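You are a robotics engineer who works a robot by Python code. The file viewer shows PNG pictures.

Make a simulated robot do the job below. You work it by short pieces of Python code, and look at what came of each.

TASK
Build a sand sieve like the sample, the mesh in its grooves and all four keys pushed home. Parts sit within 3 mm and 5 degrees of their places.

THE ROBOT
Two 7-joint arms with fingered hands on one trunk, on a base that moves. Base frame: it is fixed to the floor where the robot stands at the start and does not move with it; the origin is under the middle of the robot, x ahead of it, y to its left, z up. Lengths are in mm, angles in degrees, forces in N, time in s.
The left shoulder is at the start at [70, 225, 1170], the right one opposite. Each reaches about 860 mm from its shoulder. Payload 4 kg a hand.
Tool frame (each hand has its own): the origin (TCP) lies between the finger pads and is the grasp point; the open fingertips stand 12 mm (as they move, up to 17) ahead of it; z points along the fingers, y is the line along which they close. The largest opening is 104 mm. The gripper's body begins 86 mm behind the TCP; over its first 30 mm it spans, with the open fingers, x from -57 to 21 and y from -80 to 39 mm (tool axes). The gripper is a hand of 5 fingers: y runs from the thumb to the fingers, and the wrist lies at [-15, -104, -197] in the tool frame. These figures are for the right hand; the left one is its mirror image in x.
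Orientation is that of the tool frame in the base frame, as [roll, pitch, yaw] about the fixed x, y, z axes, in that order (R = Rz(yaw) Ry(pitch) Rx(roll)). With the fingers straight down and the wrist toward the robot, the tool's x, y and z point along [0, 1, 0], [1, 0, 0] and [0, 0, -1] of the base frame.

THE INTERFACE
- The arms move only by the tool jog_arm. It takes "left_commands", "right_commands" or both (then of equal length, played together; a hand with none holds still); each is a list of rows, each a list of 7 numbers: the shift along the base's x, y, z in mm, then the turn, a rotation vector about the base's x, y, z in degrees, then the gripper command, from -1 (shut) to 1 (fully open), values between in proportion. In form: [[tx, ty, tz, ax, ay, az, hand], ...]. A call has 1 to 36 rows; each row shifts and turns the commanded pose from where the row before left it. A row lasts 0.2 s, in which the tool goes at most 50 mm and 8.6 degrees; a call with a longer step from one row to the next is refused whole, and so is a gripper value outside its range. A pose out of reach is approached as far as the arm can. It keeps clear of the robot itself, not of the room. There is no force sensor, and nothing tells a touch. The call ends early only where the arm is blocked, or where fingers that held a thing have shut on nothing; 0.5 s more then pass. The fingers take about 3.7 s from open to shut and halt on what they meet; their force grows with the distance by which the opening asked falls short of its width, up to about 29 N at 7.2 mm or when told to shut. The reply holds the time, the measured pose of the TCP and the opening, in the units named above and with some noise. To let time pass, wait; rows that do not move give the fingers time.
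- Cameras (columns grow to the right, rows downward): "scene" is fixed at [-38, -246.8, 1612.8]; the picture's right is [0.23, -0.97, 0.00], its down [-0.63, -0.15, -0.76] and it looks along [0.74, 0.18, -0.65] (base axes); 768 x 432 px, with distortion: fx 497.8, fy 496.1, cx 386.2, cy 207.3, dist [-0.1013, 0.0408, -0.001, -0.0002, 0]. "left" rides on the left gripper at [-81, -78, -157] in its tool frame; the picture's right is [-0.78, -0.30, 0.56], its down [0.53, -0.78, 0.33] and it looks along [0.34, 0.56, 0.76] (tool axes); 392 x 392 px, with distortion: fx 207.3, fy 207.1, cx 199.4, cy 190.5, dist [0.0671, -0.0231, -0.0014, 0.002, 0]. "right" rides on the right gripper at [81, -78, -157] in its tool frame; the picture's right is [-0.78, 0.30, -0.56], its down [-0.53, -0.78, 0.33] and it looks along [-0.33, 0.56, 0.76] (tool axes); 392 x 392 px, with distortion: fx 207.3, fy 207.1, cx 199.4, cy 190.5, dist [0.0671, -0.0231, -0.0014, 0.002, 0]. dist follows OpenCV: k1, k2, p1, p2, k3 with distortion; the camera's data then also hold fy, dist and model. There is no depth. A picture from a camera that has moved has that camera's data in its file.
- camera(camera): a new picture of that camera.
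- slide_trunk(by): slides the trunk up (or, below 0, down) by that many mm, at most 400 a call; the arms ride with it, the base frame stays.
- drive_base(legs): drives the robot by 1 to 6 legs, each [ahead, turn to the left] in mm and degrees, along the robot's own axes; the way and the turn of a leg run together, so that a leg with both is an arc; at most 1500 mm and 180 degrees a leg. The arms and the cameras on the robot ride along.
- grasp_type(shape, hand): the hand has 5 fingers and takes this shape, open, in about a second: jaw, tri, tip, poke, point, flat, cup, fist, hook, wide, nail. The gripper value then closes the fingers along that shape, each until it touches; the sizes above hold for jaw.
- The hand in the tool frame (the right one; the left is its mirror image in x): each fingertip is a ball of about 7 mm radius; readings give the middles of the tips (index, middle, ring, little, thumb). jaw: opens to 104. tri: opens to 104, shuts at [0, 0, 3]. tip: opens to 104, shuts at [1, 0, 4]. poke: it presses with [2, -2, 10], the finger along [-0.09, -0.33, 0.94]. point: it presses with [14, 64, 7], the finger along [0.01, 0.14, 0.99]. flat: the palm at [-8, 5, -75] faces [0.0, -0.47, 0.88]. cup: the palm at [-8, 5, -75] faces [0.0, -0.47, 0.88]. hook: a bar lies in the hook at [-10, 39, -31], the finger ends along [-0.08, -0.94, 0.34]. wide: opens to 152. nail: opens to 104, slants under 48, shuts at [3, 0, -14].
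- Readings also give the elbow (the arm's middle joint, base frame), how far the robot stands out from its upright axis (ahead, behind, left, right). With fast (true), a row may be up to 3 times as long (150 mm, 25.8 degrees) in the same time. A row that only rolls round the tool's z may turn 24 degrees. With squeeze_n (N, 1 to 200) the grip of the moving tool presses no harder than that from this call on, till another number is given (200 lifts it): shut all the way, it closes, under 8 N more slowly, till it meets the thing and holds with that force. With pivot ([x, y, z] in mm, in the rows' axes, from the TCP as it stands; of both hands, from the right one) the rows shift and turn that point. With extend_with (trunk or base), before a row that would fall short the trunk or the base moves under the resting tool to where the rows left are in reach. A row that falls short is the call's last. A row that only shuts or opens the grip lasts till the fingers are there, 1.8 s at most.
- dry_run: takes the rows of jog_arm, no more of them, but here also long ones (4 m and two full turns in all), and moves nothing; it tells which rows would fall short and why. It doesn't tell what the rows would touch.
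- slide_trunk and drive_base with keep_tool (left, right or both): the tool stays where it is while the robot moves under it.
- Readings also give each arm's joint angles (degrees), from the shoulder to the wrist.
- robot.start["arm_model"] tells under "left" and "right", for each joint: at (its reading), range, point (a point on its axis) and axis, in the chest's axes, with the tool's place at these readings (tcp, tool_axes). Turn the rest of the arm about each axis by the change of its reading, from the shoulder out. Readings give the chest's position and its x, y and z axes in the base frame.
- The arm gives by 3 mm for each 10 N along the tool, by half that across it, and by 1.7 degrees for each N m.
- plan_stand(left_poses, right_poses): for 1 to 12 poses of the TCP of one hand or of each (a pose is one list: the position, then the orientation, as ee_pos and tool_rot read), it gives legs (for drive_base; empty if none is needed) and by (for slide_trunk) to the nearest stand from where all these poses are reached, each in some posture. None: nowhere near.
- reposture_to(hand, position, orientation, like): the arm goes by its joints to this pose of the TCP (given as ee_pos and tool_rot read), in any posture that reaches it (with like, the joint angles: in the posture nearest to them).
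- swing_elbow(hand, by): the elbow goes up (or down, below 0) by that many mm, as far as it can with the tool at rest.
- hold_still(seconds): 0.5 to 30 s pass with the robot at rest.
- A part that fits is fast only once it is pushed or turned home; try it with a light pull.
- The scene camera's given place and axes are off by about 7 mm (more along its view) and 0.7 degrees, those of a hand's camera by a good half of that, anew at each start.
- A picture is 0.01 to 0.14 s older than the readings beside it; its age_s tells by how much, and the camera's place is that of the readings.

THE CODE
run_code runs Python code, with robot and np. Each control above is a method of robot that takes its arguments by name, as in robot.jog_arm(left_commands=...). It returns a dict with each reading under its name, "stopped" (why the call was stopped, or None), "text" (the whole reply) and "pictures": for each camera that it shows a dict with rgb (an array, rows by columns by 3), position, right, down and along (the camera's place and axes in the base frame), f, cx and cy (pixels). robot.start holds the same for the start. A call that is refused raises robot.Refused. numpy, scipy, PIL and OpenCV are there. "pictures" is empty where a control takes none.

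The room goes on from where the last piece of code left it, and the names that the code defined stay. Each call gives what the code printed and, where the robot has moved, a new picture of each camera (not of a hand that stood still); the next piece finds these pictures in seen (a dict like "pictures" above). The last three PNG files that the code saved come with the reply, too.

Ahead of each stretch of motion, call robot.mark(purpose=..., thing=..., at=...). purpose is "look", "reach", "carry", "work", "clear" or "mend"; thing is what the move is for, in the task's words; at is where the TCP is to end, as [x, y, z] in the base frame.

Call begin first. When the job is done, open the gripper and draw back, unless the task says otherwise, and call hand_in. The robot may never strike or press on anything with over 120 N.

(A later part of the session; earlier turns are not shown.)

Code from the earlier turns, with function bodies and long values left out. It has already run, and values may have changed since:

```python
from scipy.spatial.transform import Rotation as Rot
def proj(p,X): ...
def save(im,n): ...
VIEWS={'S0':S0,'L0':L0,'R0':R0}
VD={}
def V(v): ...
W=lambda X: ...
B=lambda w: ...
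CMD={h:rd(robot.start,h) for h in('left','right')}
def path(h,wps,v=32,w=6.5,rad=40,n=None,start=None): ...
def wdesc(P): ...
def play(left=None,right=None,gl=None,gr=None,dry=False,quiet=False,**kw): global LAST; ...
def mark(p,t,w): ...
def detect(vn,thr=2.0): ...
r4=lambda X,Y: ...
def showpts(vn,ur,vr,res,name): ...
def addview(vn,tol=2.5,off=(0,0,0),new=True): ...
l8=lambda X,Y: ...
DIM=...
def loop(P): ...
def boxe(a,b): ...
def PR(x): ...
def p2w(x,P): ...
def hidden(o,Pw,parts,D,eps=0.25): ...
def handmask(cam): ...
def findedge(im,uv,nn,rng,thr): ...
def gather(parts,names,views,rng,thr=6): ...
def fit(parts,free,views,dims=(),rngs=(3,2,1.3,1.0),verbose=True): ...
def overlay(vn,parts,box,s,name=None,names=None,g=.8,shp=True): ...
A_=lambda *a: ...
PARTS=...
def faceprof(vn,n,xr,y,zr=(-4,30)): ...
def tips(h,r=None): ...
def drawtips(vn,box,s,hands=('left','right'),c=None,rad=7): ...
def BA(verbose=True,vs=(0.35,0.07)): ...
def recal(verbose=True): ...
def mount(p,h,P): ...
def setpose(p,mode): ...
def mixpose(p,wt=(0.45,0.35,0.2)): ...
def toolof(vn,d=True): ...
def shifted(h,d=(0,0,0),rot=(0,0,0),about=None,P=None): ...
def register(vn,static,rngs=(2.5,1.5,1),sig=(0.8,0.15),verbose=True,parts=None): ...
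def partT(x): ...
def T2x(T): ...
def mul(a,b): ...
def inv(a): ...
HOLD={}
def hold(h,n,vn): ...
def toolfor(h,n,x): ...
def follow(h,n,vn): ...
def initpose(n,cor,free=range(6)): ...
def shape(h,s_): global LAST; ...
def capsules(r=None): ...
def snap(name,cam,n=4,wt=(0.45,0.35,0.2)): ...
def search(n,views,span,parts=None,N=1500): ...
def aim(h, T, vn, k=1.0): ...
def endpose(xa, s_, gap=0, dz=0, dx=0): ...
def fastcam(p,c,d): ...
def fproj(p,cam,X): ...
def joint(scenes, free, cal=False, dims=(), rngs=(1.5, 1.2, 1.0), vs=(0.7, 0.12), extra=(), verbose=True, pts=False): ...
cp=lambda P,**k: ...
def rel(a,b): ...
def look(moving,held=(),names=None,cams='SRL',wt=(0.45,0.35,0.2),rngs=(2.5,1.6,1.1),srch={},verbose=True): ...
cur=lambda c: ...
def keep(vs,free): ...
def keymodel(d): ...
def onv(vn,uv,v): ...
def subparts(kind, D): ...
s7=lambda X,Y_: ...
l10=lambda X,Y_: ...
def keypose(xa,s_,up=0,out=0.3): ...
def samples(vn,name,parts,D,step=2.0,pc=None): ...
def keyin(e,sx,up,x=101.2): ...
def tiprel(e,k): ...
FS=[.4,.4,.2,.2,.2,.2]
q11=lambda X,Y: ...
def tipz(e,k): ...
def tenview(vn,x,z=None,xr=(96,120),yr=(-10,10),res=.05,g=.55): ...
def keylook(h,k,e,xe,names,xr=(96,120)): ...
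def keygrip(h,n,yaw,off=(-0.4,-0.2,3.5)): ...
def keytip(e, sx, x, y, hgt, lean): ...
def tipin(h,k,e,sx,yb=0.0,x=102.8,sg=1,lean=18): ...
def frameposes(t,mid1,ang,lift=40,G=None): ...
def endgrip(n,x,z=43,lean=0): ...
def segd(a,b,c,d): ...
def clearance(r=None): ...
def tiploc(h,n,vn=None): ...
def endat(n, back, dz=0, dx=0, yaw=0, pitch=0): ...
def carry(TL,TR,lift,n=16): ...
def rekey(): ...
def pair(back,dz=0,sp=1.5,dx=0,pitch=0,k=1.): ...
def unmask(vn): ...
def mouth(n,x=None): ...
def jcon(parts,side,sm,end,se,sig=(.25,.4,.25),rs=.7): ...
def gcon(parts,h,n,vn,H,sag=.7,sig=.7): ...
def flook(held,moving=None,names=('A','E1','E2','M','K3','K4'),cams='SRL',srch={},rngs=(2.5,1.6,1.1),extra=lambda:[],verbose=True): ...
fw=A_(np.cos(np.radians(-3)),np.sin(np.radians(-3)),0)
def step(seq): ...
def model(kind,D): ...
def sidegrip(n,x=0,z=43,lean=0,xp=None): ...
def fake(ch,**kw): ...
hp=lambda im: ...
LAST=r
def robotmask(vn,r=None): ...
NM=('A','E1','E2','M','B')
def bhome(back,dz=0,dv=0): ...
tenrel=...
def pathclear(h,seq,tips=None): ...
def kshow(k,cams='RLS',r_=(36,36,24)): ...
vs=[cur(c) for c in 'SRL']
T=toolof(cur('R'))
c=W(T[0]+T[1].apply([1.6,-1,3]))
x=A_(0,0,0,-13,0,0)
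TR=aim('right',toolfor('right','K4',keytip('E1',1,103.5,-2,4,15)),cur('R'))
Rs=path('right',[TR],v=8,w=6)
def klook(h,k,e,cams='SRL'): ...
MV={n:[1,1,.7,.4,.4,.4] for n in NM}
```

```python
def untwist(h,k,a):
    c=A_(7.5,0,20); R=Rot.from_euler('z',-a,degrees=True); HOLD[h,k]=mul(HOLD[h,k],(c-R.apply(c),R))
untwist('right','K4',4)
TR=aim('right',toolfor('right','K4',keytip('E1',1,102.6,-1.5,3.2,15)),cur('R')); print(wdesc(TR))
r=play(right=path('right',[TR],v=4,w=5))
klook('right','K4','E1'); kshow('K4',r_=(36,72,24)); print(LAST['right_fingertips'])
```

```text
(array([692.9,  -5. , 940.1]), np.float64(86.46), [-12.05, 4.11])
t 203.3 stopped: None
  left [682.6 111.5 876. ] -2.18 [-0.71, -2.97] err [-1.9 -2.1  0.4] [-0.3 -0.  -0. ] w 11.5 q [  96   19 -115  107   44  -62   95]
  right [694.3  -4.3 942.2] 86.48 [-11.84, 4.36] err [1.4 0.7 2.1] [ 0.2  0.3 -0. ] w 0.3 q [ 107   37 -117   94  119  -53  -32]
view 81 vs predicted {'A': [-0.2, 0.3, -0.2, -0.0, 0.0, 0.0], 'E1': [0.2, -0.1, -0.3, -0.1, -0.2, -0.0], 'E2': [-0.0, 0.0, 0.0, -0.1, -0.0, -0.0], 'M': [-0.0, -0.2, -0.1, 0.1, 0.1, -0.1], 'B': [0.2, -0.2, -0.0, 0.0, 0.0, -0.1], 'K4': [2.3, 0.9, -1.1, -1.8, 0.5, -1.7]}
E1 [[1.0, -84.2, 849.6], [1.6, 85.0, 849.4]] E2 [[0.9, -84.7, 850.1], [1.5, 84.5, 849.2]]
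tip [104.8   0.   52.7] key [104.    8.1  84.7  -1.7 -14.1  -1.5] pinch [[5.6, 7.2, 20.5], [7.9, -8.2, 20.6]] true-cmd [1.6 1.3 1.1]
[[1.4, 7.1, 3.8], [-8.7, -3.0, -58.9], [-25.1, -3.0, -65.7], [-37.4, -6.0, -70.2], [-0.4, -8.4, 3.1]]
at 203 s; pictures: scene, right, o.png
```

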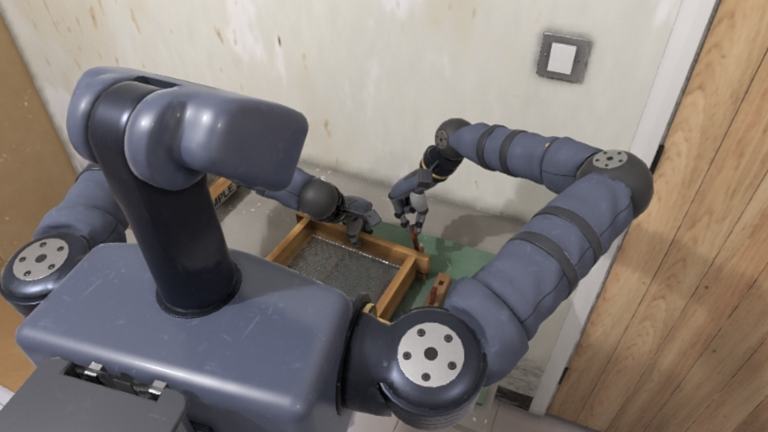

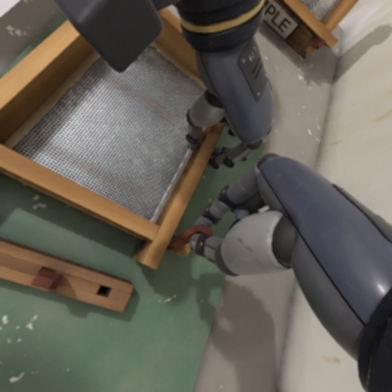

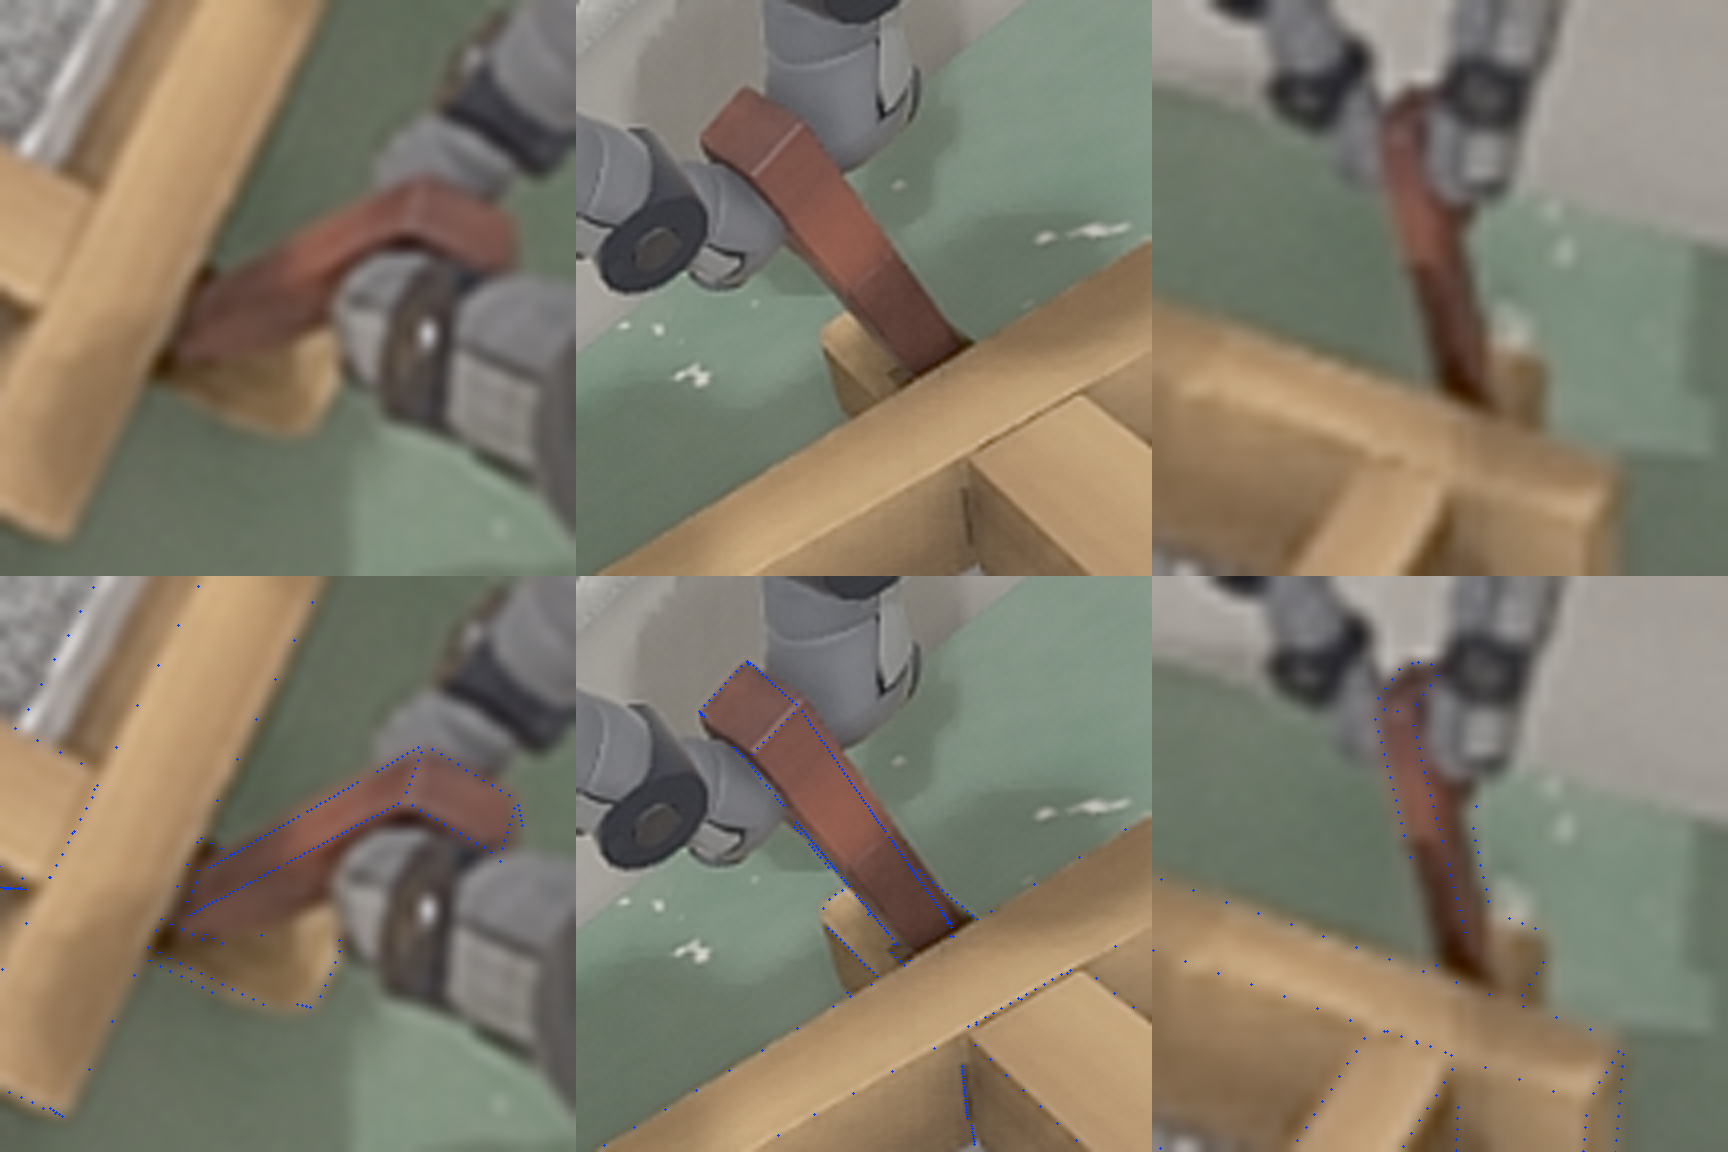

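```python
vs=[cur(c) for c in 'SRL']
search('K4',vs,[.7,.7,.6,4,1.5,1.5],N=3000)
joint({v:(PARTS,['A','E1','E2','B','K3','K4']) for v in vs},[(PARTS['K4'][1],[1.5,1.5,1,6,4,4]),(PARTS['E1'][1],FS),(PARTS['B'][1],FS)],rngs=(2.5,1.6,1.1))
print(tiprel('E1','K4')[0],rel('E1','K4')); hold('right','K4',cur('R')); kshow('K4',r_=(30,56,24)); import os; os.replace('o.png','o1.png')
mark('work','third key',W(toolfor('right','K4',keyin('E1',1,-.8))[0]))
Rs=[aim('right',toolfor('right','K4',keytip('E1',1,100.9,-1.2,2.8,15)),cur('R'))]+tipin('right','K4','E1',1,yb=0,x=100.9,sg=1,lean=15)
r=play(right=Rs)
klook('right','K4','E1'); kshow('K4',r_=(36,72,24)); print(LAST['right_fingertips'])
```

```text
S81/A:10,0.27 S81/E1:134,0.10 S81/E2:57,0.07 S81/B:88,0.13 S81/K3:55,0.18 S81/K4:46,0.16 R81/A:22,0.07 R81/E1:167,0.15 R81/B:87,0.18 R81/K3:92,0.23 R81/K4:115,0.37 L81/E1:49,0.23 L81/E2:27,0.18 L81/B:54,0.11 L81/K4:176,0.21
K4 [685.78  -9.67 918.93   0.55 -14.1    2.15] +- [0.22 0.12 0.2  0.4  0.12 0.44]
E1 [583.21 -11.18 833.03  -2.95   0.25  -0.  ] +- [0.15 0.13 0.17 0.06 0.12 0.11]
B [683.29 111.59 833.38  87.15   0.15  -1.34] +- [0.23 0.14 0.18 0.09 0.13 0.17]
R81 VD [ 1.43  0.81 -0.01] [-0.03  0.1  -0.07] true-cmd [1.63 1.26 0.99]
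L81 VD [-1.43 -0.3   0.28] [ 0.01  0.01 -0.02] true-cmd [-2.73 -1.37  0.84]
[101.5  -1.1  53.9] [102.3   7.2  85.9   3.5 -14.4   1.4]
t 205.8 stopped: None
  left [681.8 111.2 876.5] -2.28 [-0.72, -2.97] err [-2.7 -2.4  0.9] [-0.3 -0.  -0.1] w 11.6 q [  96   19 -115  107   44  -62   95]
  right [692.  -15.3 937. ] 82.96 [2.9, 1.46] err [1.8 2.9 6.9] [ 0.5 -0.4 -0.4] w 1.2 q [ 102   49 -113  101  120  -41  -38]
view 82 vs predicted {'A': [-0.2, 0.0, 1.0, 0.2, 0.5, -0.0], 'E1': [-0.4, 0.1, -1.2, -0.1, 1.0, 0.5], 'E2': [-0.7, -0.3, 1.7, -0.1, 0.2, 0.2], 'M': [-0.2, 0.3, -0.2, 0.0, 0.4, 0.2], 'B': [-0.0, -0.2, -0.4, 0.1, 0.7, -0.0], 'K4': [2.7, 1.8, 0.7, -14.4, -4.5, 1.2]}
E1 [[0.2, -84.1, 847.6], [1.3, 85.1, 849.1]] E2 [[0.0, -84.5, 851.5], [1.1, 84.7, 851.3]]
tip [102.7   1.1  47.3] key [102.7   4.2  80.2 -14.4  -5.3   0. ] pinch [[3.9, 8.9, 19.5], [7.6, -8.6, 18.7]] true-cmd [2.1 3.  4.3]
[[0.6, 9.6, 4.9], [-8.7, -3.0, -58.9], [-25.1, -3.0, -65.7], [-37.4, -6.0, -70.2], [0.1, -8.2, 3.6]]
at 206 s; pictures: scene, right, o1.png, o.png
```

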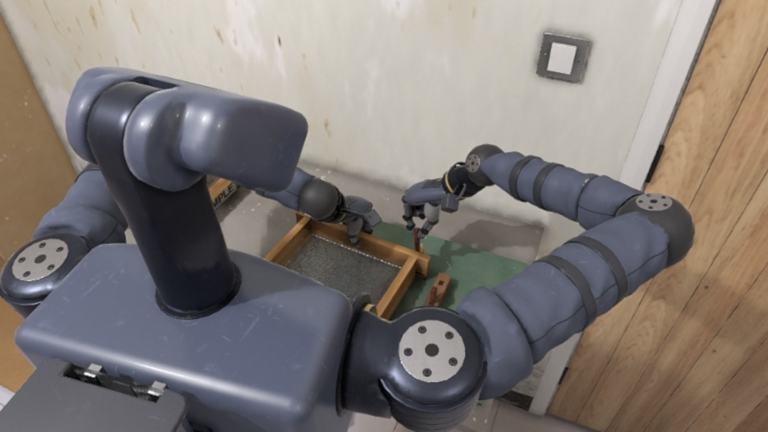

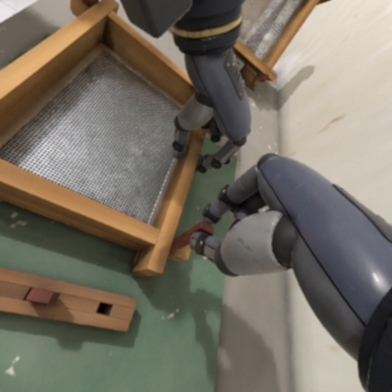

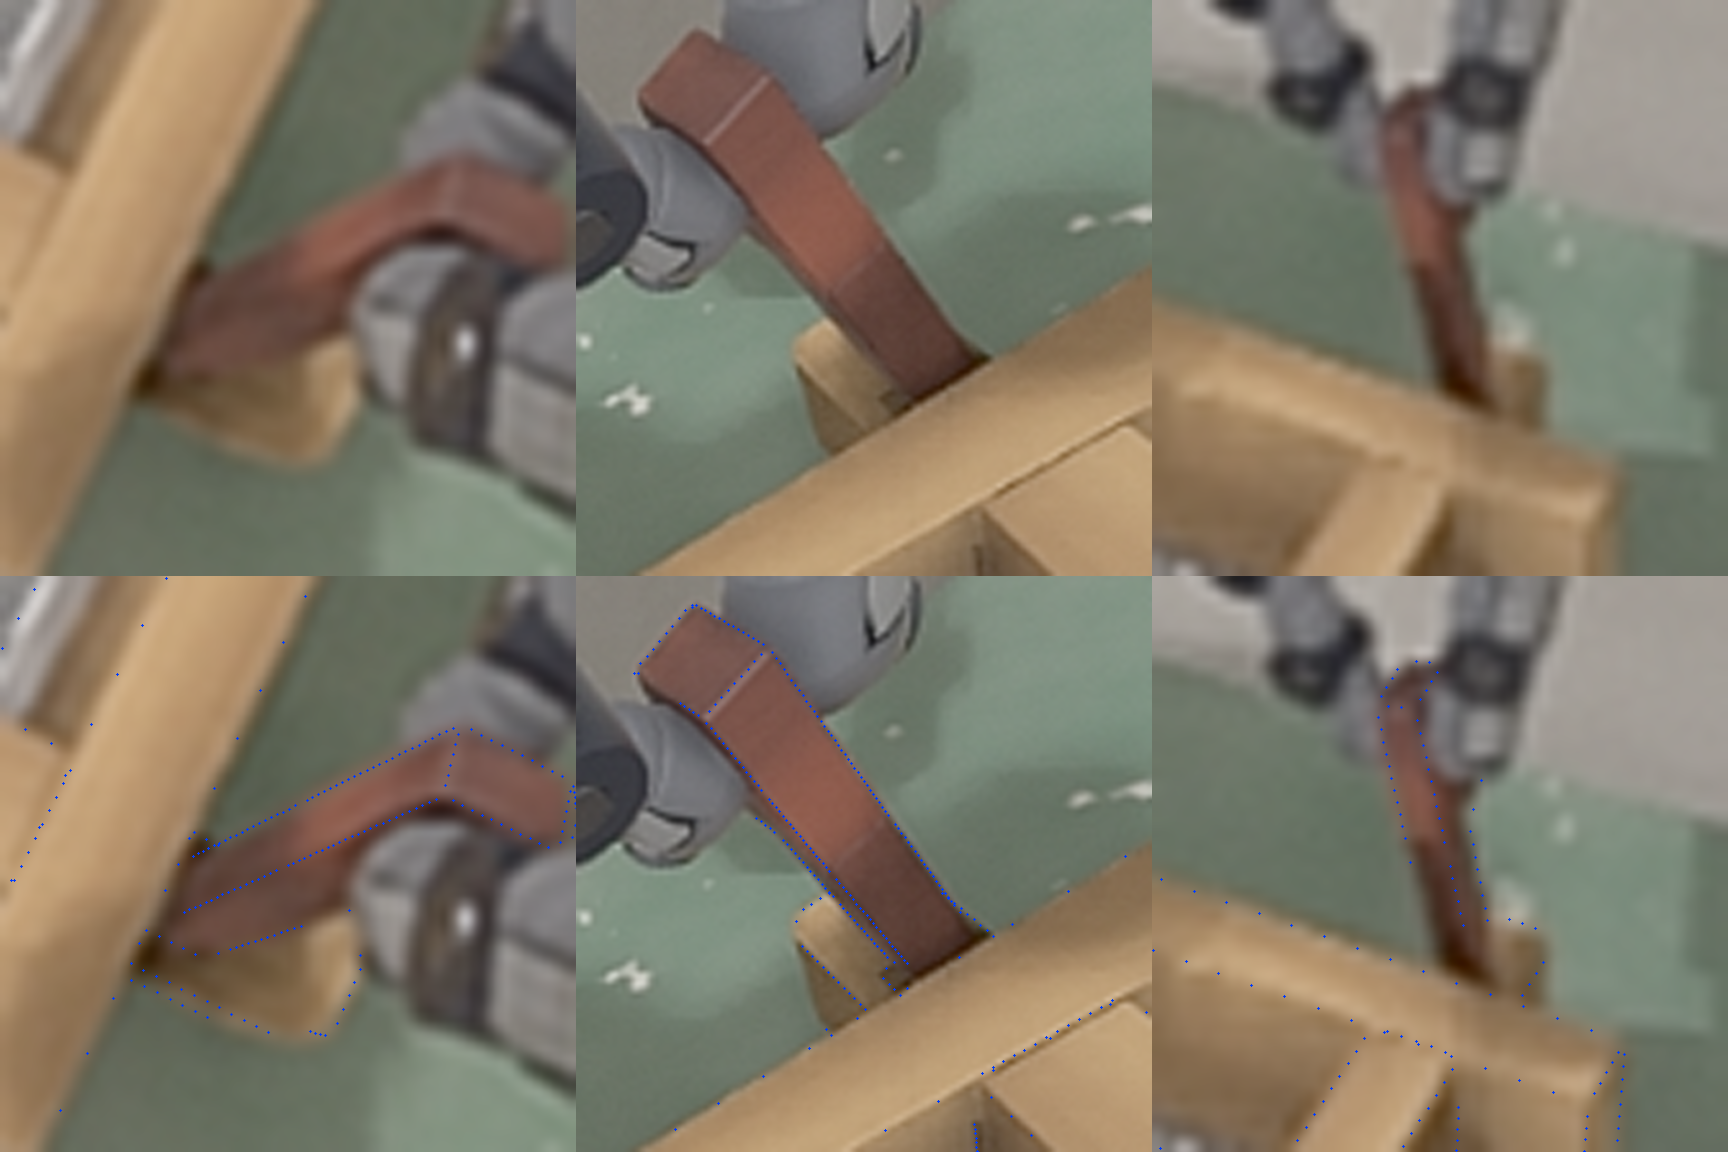

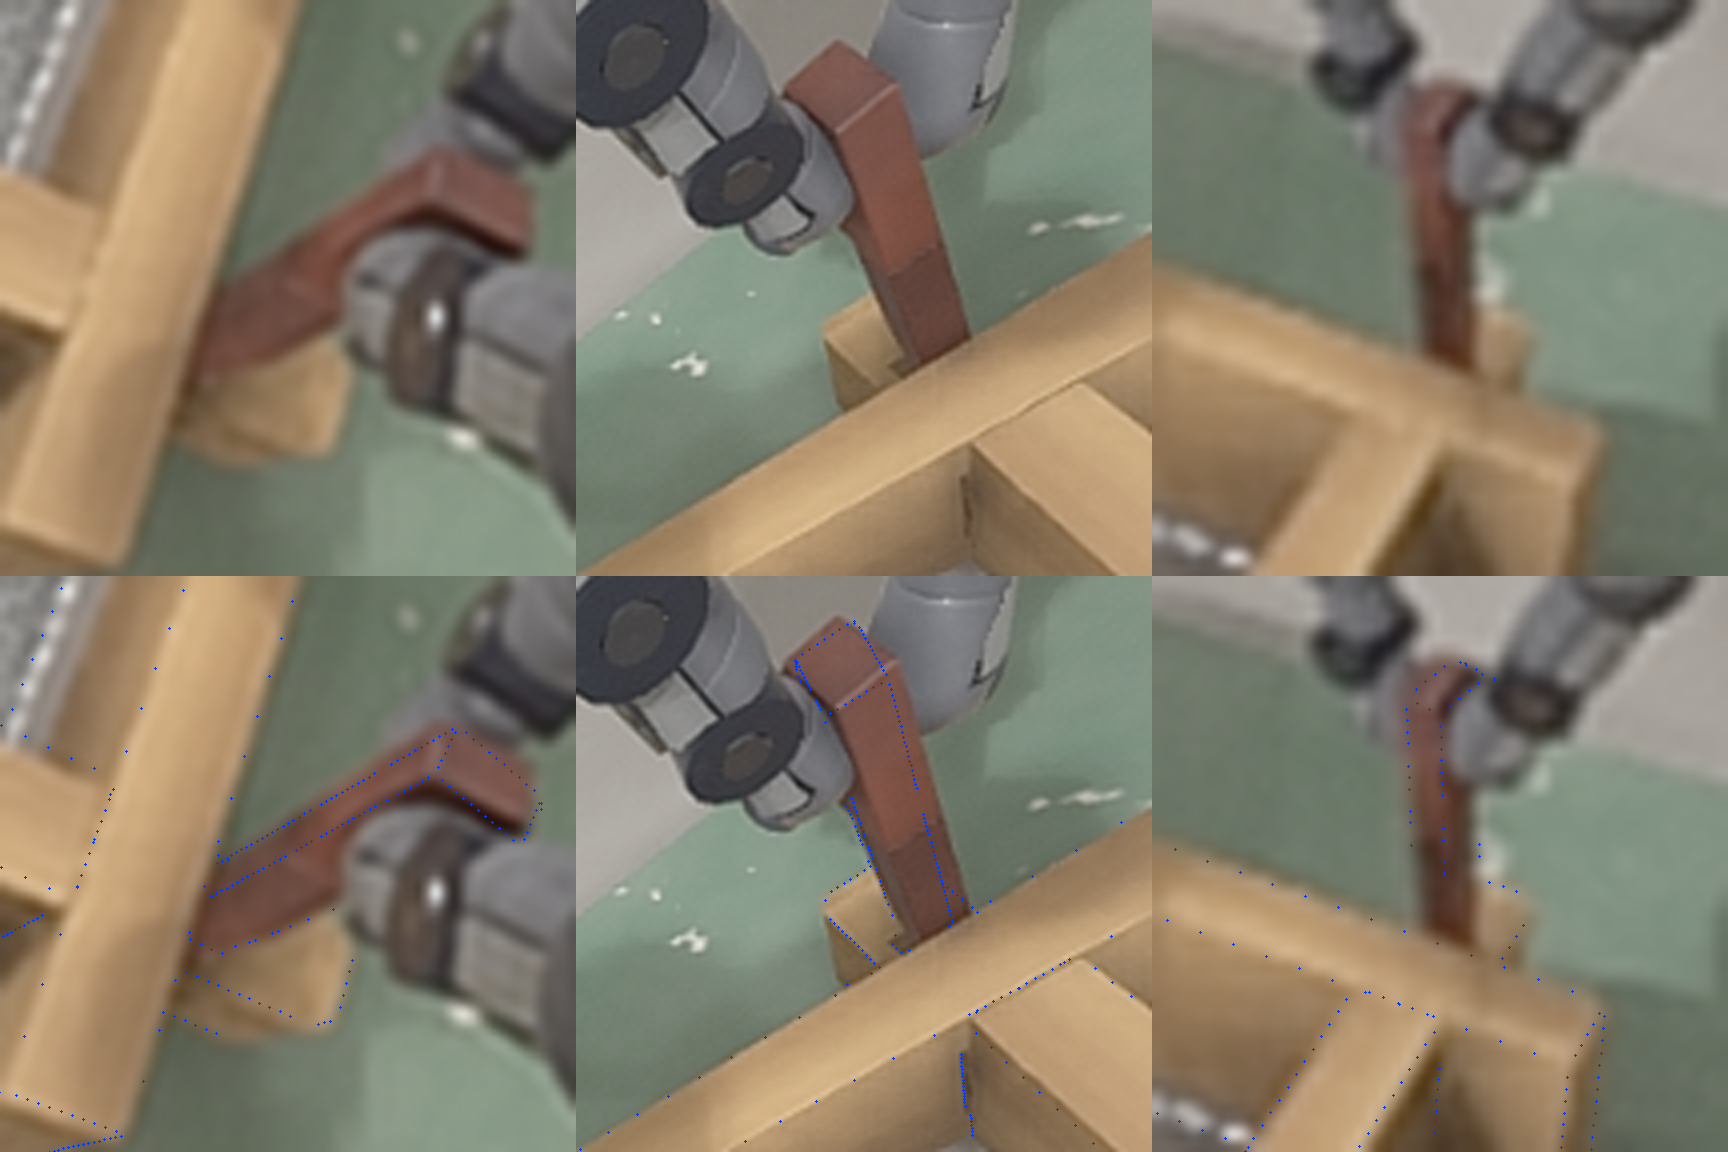

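```python
_model4=model
def model(kind,D):
    E,Bx=_model4(kind,D)
    if kind=='keyh': t=D['KT']/2; E=np.r_[E,np.array([((0,-t,0),(0,t,0))],float)]
    return E,Bx
def kscore(k,vs):
    s_=0
    for vn in vs:
        pc=V(vn); I,F,uv,nn=samples(vn,k,PARTS,DIM,pc=pc)
        if len(I)==0: continue
        q,ok,wt=findedge(pc['rgb'],uv,nn,2,6); e=np.abs(((q-uv)*nn).sum(1)); s_+=(ok*np.exp(-e**2/(2*.45**2))).sum()-.35*len(I)
    return s_
def kfit(k,e,vs=None,span=(1.2,1.2,1,6,3,3),n=6):
    vs=vs or [cur(c) for c in 'SRL']; x0=PARTS[k][1].copy(); rng=np.random.default_rng(1); C=[]; vd={v:VD[v].copy() for v in vs if v in VD}
    for i in range(n):
        PARTS[k][1][:]=x0+(i>0)*rng.normal(size=6)*A_(*span)*.7; search(k,vs,span,N=1200); search(k,vs,A_(*span)*.4,N=800)
        joint({v:(PARTS,['B',e,k]) for v in vs},[(PARTS[k][1],[1.5,1.5,1.5,6,4,4])],rngs=(2,1.5,1.1),verbose=False); C.append((kscore(k,vs),PARTS[k][1].copy())); print('  ',round(C[-1][0]),tiprel(e,k)[0],rel(e,k)[3:])
        for v in vd: VD[v]=vd[v].copy()
    PARTS[k][1][:]=max(C,key=lambda c:c[0])[1]; print('best tip',tiprel(e,k)[0],'key',rel(e,k))
PARTS['K4'][1][:]=keytip('E1',1,102,-1,0,5)
kfit('K4','E1'); kshow('K4',r_=(36,56,24)); print(tiploc('right','K4')[[0,2]])
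```

```text
109 [100.8  -1.1  50.4] [-1.1 -6.9  0. ]
   112 [100.9  -1.2  50.4] [-1.4 -6.9 -0.1]
   110 [100.9  -1.2  50.4] [-1.3 -6.9 -0. ]
   111 [100.9  -1.2  50.4] [-1.3 -6.9 -0. ]
   110 [100.9  -1.2  50.4] [-1.3 -6.9 -0. ]
   110 [100.9  -1.2  50.4] [-1.  -6.9 -0.1]
best tip [100.9  -1.2  50.4] key [100.9   2.8  83.2  -1.4  -6.9  -0.1]
[[ 7.6  9.  16.8]
 [ 7.3 -8.8 15.5]]
at 206 s; pictures: o.png
```

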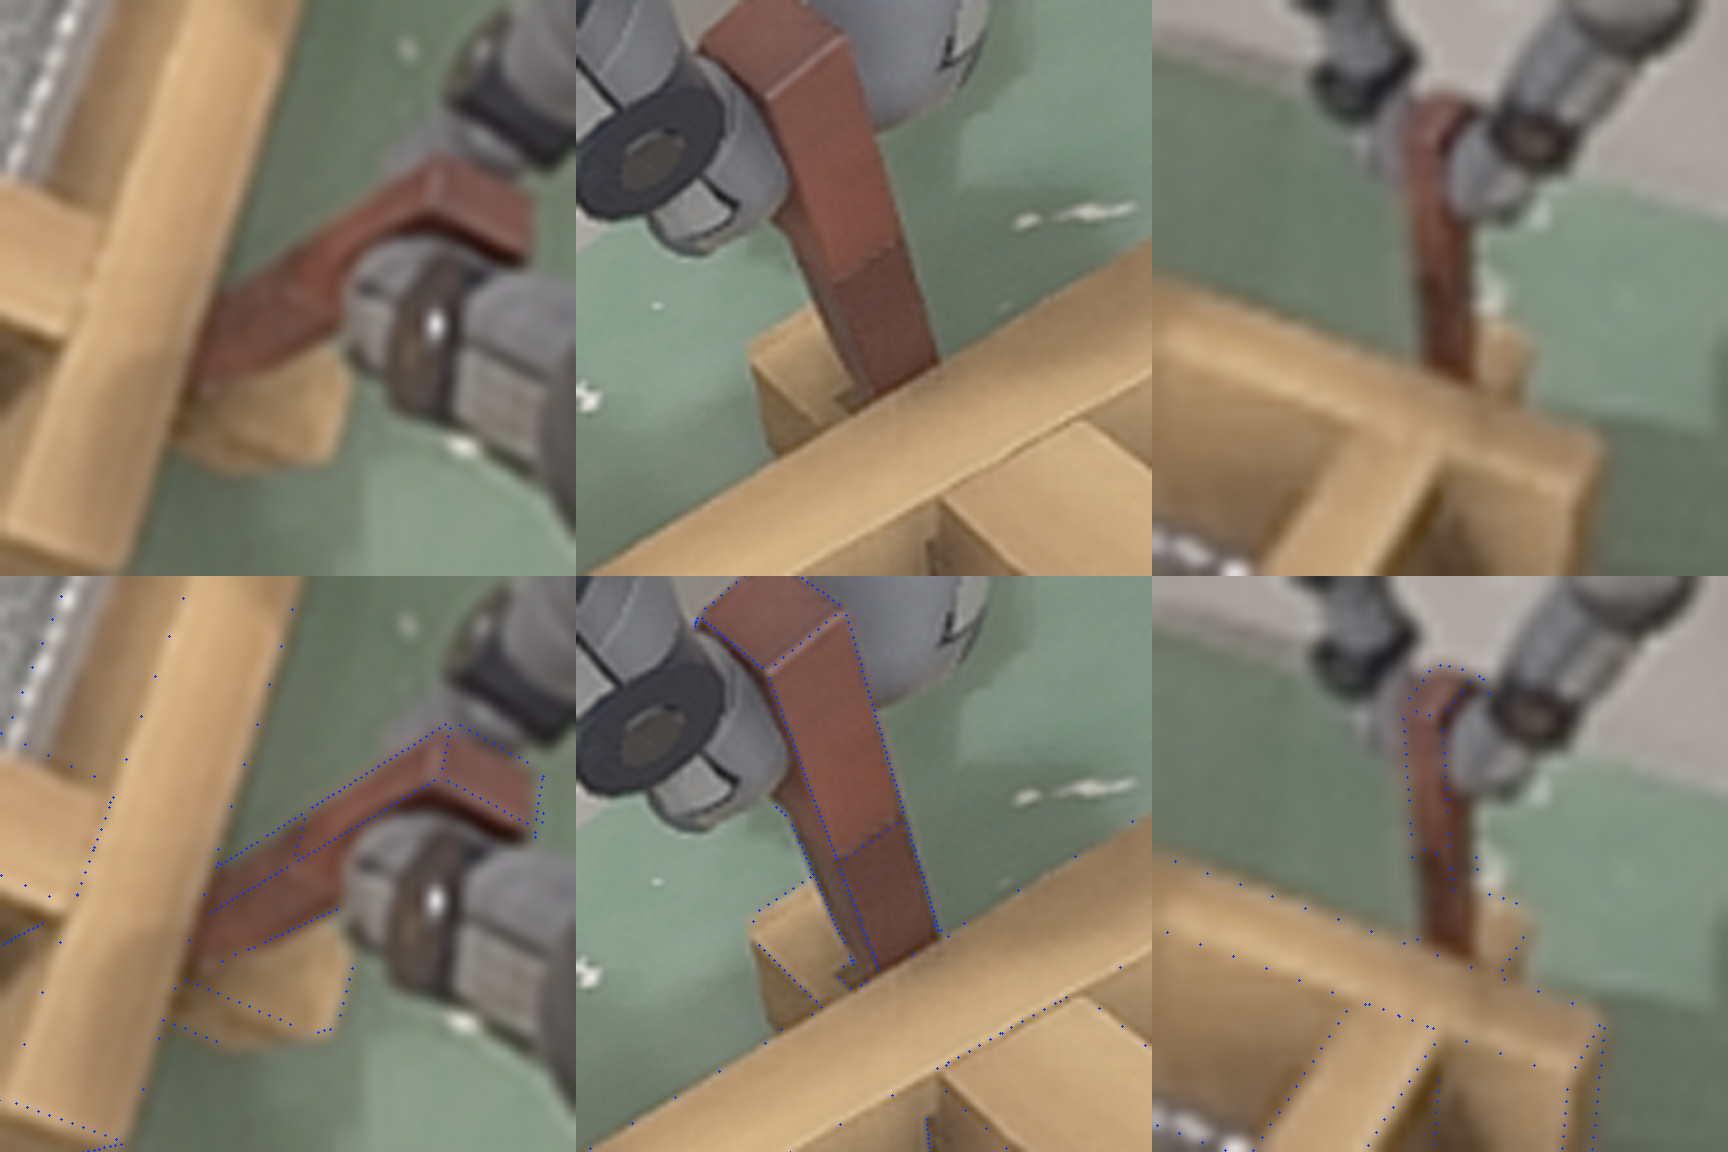

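```python
hold('right','K4',cur('R')); tipw=np.ravel(p2w(PARTS['K4'][1],A_(0,0,-DIM['SL'])))
mark('mend','third key',W(toolfor('right','K4',keyin('E1',1,-.8))[0]))
P1=shifted('right',(0.3,1,4.5)); P2=shifted('right',(.6,2.5,7.8),-fw*3,about=tipw); P3=shifted('right',(.6,3.8,7.8),-fw*6,about=tipw)
r=play(right=[P1,P2,P3])
def klook(h,k,e,cams='SRL',span=(1.2,1.2,1,6,3,3)):
    flook([(h,k)],moving=MV,names=NM+('K3',)*(k!='K3'),cams=cams,verbose=False,srch={e:[.5,.5,.7,.2,.3,.3],'B':[.5,.5,.5,.2,.4,.3]})
    kfit(k,e,[cur(c) for c in cams],span,n=4); hold(h,k,cur(h[0].upper()))
    print('pinch',tiploc(h,k)[[0,2]].round(1).tolist(),'true-cmd',W(toolof(cur(h[0].upper()))[0]-CMD[h][0]),'B',rel(e,'B'))
MV={n:[1,1,1.5,.4,1,1] for n in NM}
for n,z in(('E1',833),('E2',833.2),('A',833),('B',833.3)): PARTS[n][1][[2,4,5]]=z,.2,-1.2*(n=='B')
klook('right','K4','E1'); kshow('K4',r_=(36,56,24))
```

```text
t 206.7 stopped: None
  left [682.  111.7 876.1] -2.28 [-0.72, -2.97] err [-2.5 -1.9  0.5] [-0.3 -0.  -0.1] w 11.6 q [  96   19 -115  107   44  -62   95]
  right [691.2  -7.1 937.1] 83.17 [-3.53, 2.44] err [ 0.1  2.3 -0.4] [ 0.   0.3 -0.1] w 1.3 q [ 105   44 -115   99  117  -45  -31]
view 83 vs predicted {'A': [-0.1, -0.7, -0.4, -0.1, -0.0, -0.1], 'E1': [0.3, 0.2, -0.8, 0.3, 1.1, -0.1], 'E2': [-0.0, 0.0, 0.2, 0.3, -0.2, -0.3], 'M': [0.2, 0.0, -0.4, -0.0, -0.2, -0.2], 'B': [0.1, 0.4, -0.3, 0.1, 0.1, -0.6]}
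E1 [[0.8, -84.1, 848.7], [0.9, 85.1, 848.7]] E2 [[0.5, -84.1, 850.4], [0.5, 85.1, 849.5]]
   108 [101.6  -0.8  51.4] [ -1.2 -13.5  -1.6]
   109 [101.6  -0.8  51.5] [ -1.2 -13.5  -1.6]
   110 [101.6  -0.8  51.4] [ -1.2 -13.5  -1.6]
   108 [101.7  -0.8  51.4] [ -1.2 -13.5  -1.6]
best tip [101.6  -0.8  51.4] key [100.7   6.9  83.5  -1.2 -13.5  -1.6]
pinch [[8.3, 8.4, 19.4], [7.6, -7.3, 17.7]] true-cmd [1.3 2.3 0.5] B [ 94.1 127.4  -2.   90.1  -0.8  -1.8]
at 207 s; pictures: scene, right, o.png
```

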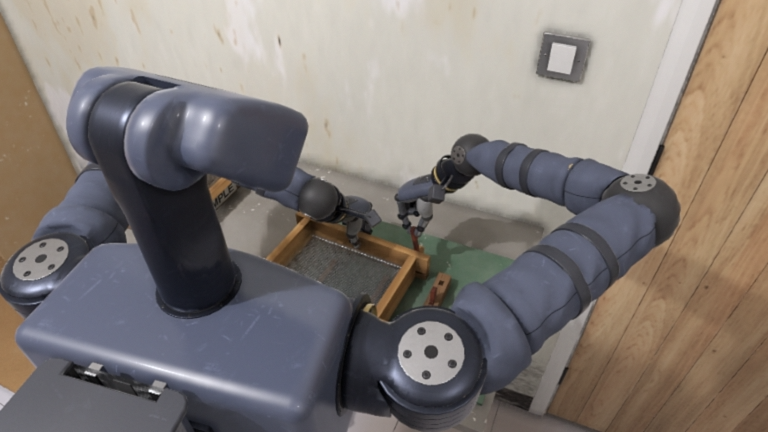

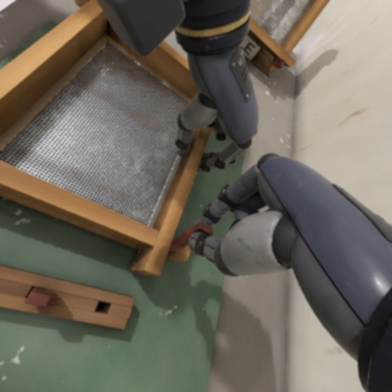

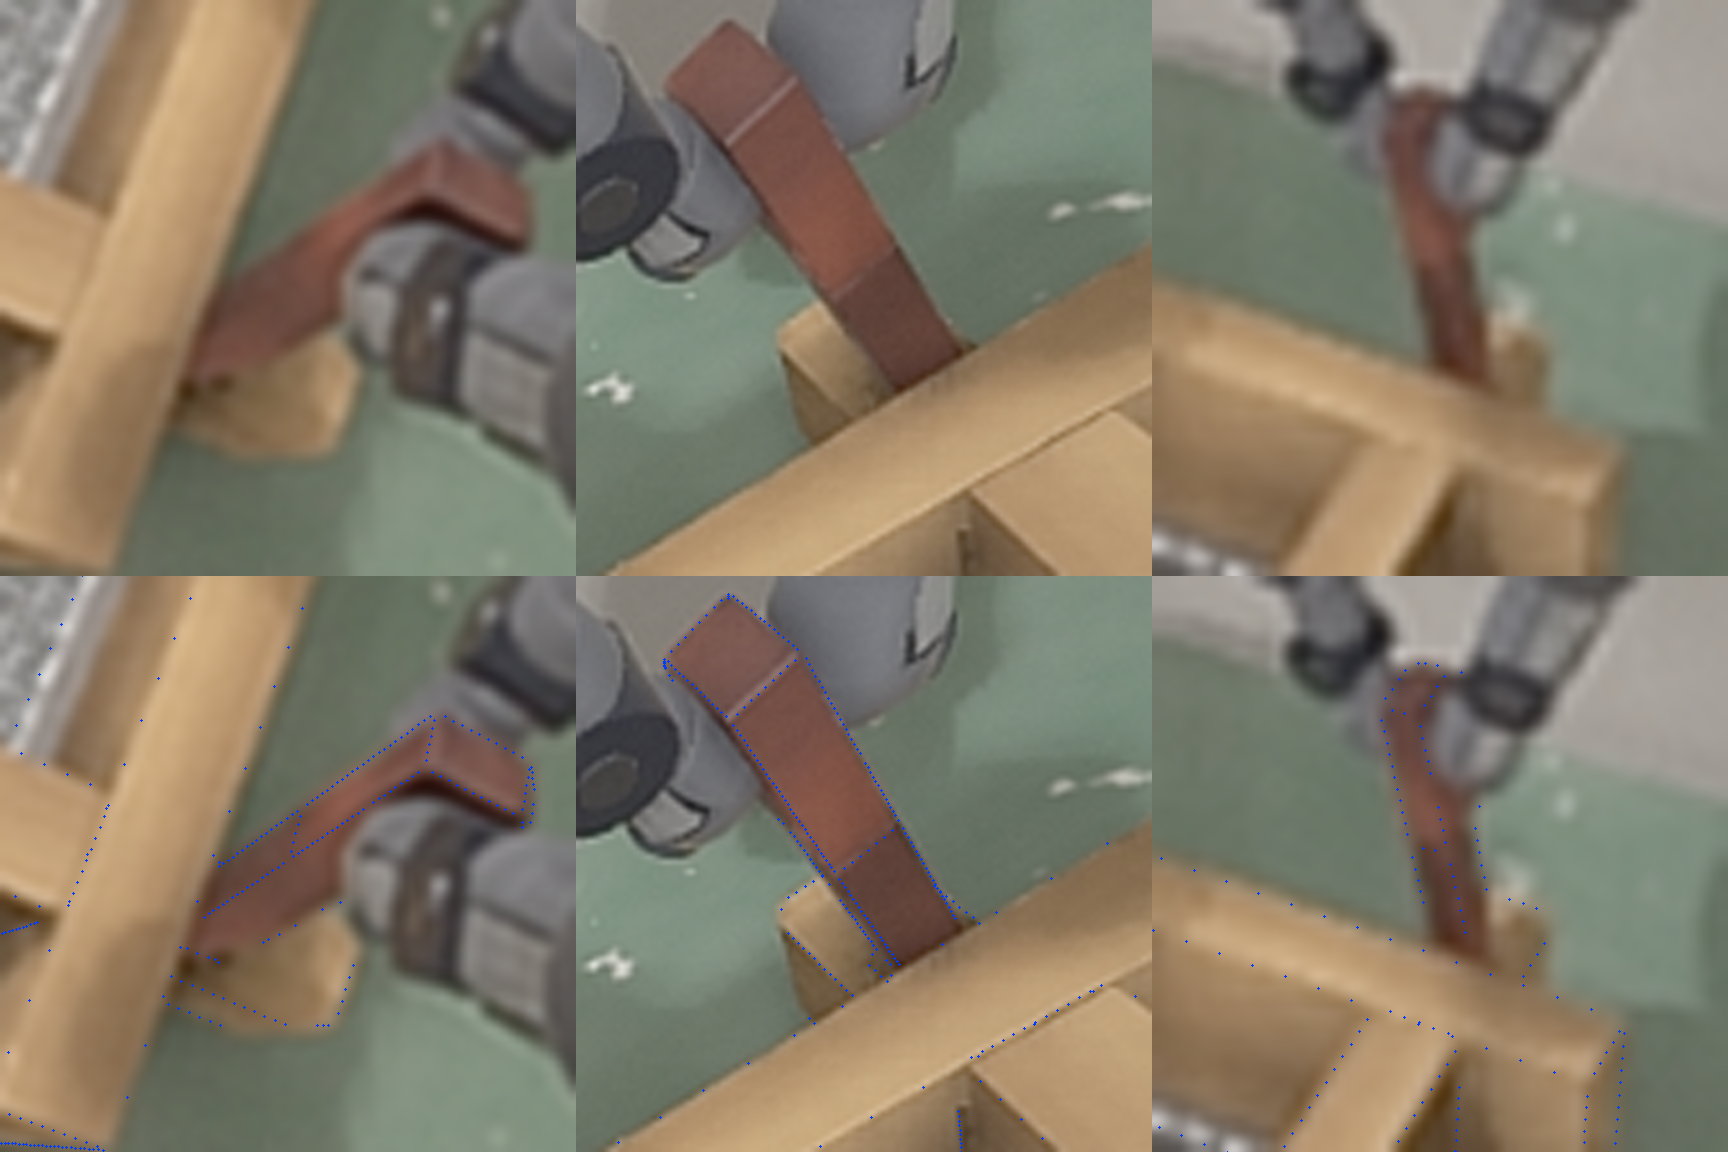

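```python
r=play(right=[shifted('right',(0,.6,1.3)),shifted('right',(0,1.8,1.3))])
klook('right','K4','E1'); kshow('K4',r_=(36,56,24)); print(LAST['right_fingertips'])
```

```text
t 207.3 stopped: None
  left [682.3 111.7 876.1] -2.28 [-0.72, -2.97] err [-2.2 -1.9  0.5] [-0.3 -0.  -0.1] w 11.6 q [  96   19 -115  107   44  -62   95]
  right [690.7  -8.3 939.1] 83.27 [-3.64, 2.44] err [-0.4 -0.7  0.3] [-0.1  0.3  0. ] w 1.3 q [ 106   44 -117   99  118  -44  -32]
view 84 vs predicted {'A': [0.0, -0.1, 0.6, -0.0, 0.1, -0.5], 'E1': [-0.1, 0.0, 0.3, 0.1, 0.1, 0.1], 'E2': [-0.0, -0.1, 0.4, 0.1, 0.2, 0.2], 'M': [-0.3, -0.2, 0.3, 0.1, 0.0, 0.1], 'B': [0.7, -0.1, 0.1, -0.1, -0.0, -0.6]}
E1 [[1.0, -84.1, 848.8], [1.1, 85.1, 849.1]] E2 [[0.6, -84.6, 850.4], [0.7, 84.6, 850.2]]
   102 [100.2   0.1  50.9] [ -2.  -12.7  -0.6]
   102 [100.2   0.1  50.9] [ -2.  -12.7  -0.6]
   103 [100.1   0.1  51. ] [ -2.1 -12.7  -0.5]
   102 [100.2   0.1  50.9] [ -2.  -12.7  -0.6]
best tip [100.1   0.1  51. ] key [ 99.8   7.4  83.1  -2.1 -12.7  -0.5]
pinch [[7.4, 7.9, 20.1], [6.8, -7.8, 18.7]] true-cmd [ 0.1  0.3 -0.2] B [ 95.1 127.2  -2.1  90.   -0.9  -2.5]
[[0.7, 8.3, 4.3], [-8.7, -3.0, -58.9], [-25.1, -3.0, -65.7], [-37.4, -6.0, -70.2], [0.8, -7.5, 3.6]]
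at 207 s; pictures: scene, o.png
```

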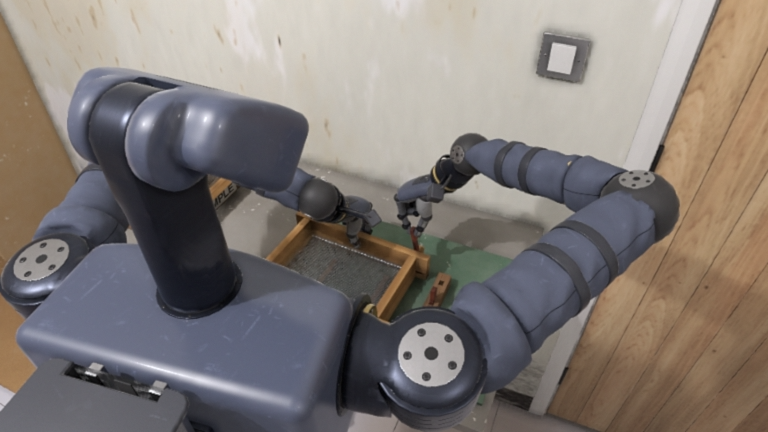

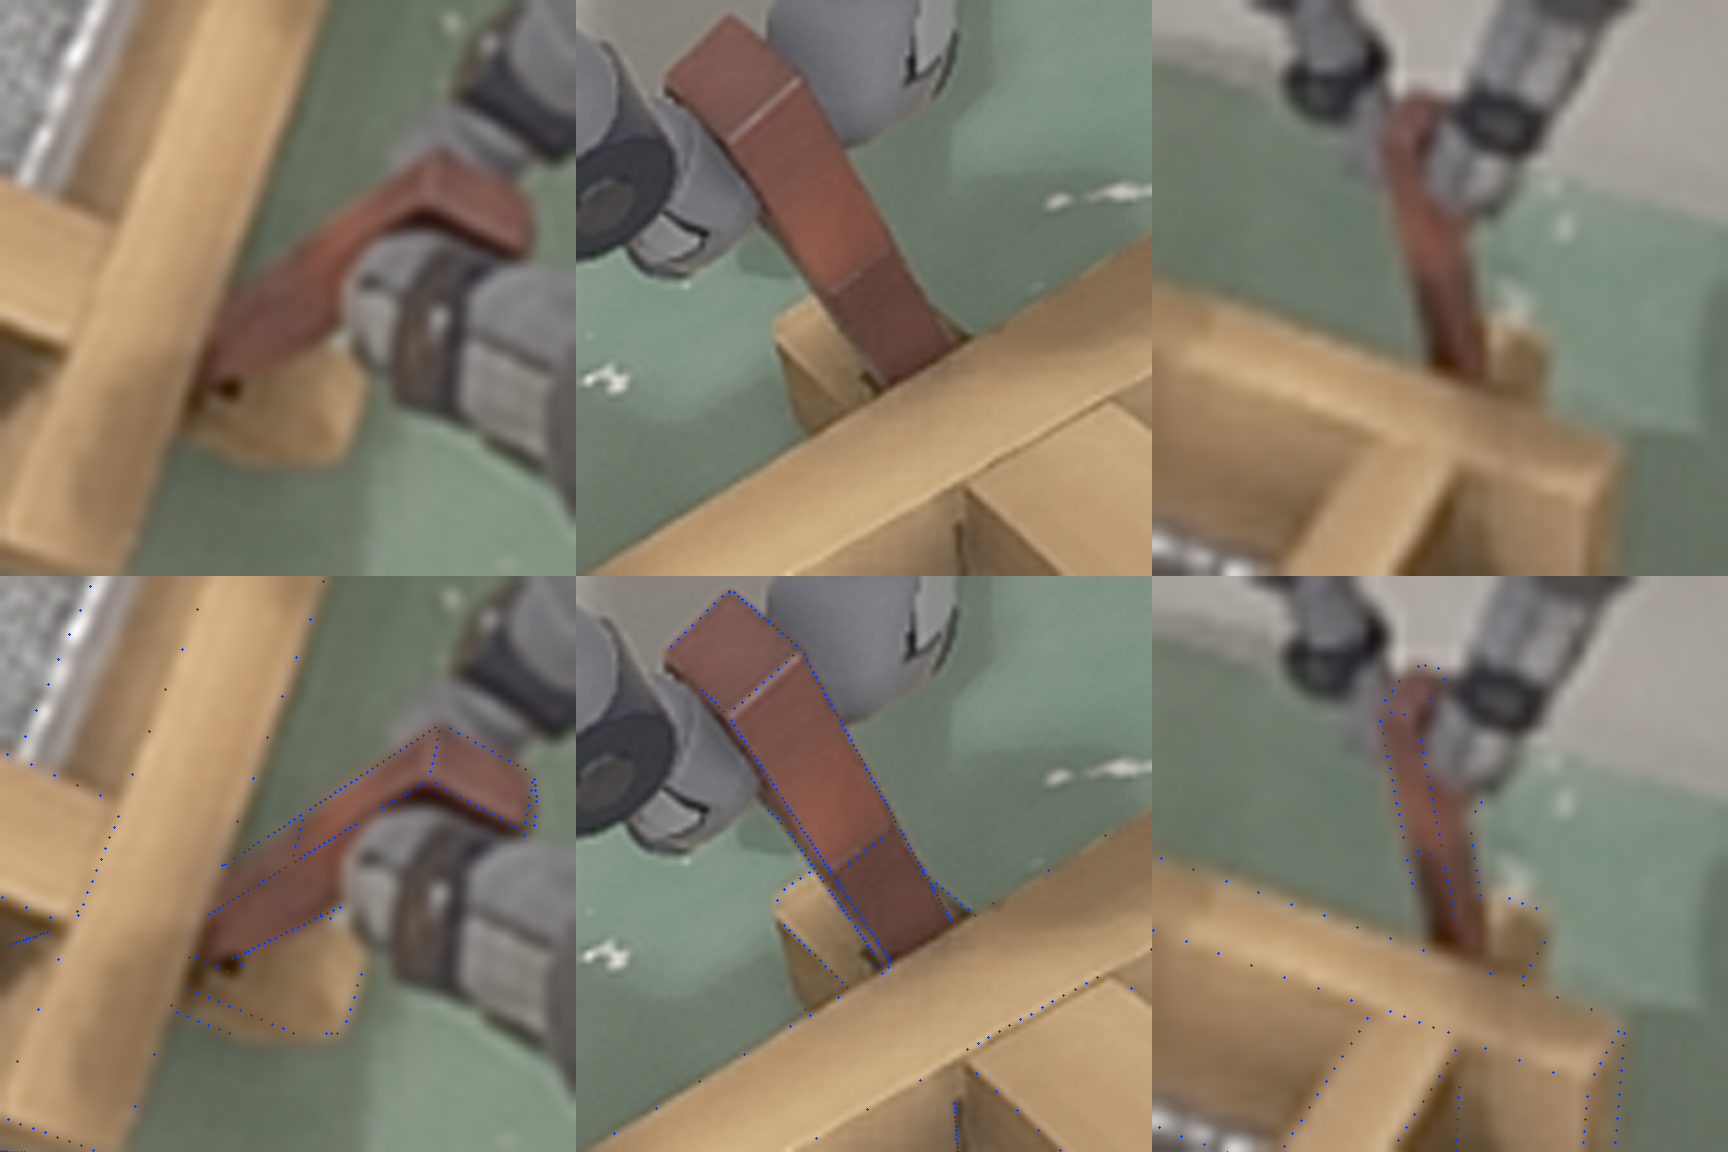

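```python
mark('work','third key',W(toolfor('right','K4',keyin('E1',1,-.8))[0]))
Rs=[aim('right',toolfor('right','K4',keytip('E1',1,100.9,y,h_,l_)),cur('R')) for y,h_,l_ in((.2,0,12.7),(.1,-1.3,12),(-.4,-2.4,10),(-.8,-3.5,7),(-.9,-5,4),(-.8,-7.5,1.5))]
r=play(right=Rs)
klook('right','K4','E1'); kshow('K4',r_=(36,56,24)); print(LAST['right_fingertips'])
```

```text
t 209.0 stopped: None
  left [682.6 111.6 876. ] -2.18 [-0.71, -2.97] err [-2.  -2.   0.4] [-0.3 -0.  -0. ] w 11.2 q [  96   19 -115  107   44  -62   95]
  right [693.6 -17.7 930. ] 85.51 [7.6, 2.32] err [ 1.7  1.2 -0.9] [ 0.1 -0.1 -0. ] w 1.4 q [  96   52 -109   99  126  -41  -47]
view 85 vs predicted {'A': [0.2, -0.0, 0.1, 0.2, -0.5, -0.3], 'E1': [-0.0, -0.1, 0.6, 0.1, -0.8, 0.2], 'E2': [0.1, 0.1, -0.8, 0.0, -0.5, -0.0], 'M': [-0.0, 0.3, 0.0, 0.0, -0.4, -0.1], 'B': [-1.6, 0.3, -0.3, -0.1, -0.1, 2.1]}
E1 [[1.0, -84.2, 849.1], [0.8, 85.0, 850.1]] E2 [[0.6, -84.7, 849.6], [0.6, 84.5, 849.3]]
   104 [101.5   0.4  42.2] [-0.2  0.3  0.4]
   104 [101.5   0.5  42.1] [-0.2  0.3  0.4]
   105 [101.5   0.5  42.2] [-0.2  0.3  0.4]
   63 [100.7   1.   41.2] [-0.4  1.5  2.3]
best tip [101.5   0.5  42.2] key [101.7   0.3  75.1  -0.2   0.3   0.4]
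pinch [[7.2, 8.2, 20.0], [7.4, -9.4, 19.4]] true-cmd [ 1.2  1.5 -0.1] B [ 93.7 127.4  -0.8  89.8  -0.3  -0.7]
[[0.7, 8.3, 4.3], [-8.7, -3.0, -58.9], [-25.1, -3.0, -65.7], [-37.4, -6.0, -70.2], [0.0, -9.2, 2.8]]
at 209 s; pictures: scene, right, o.png
```

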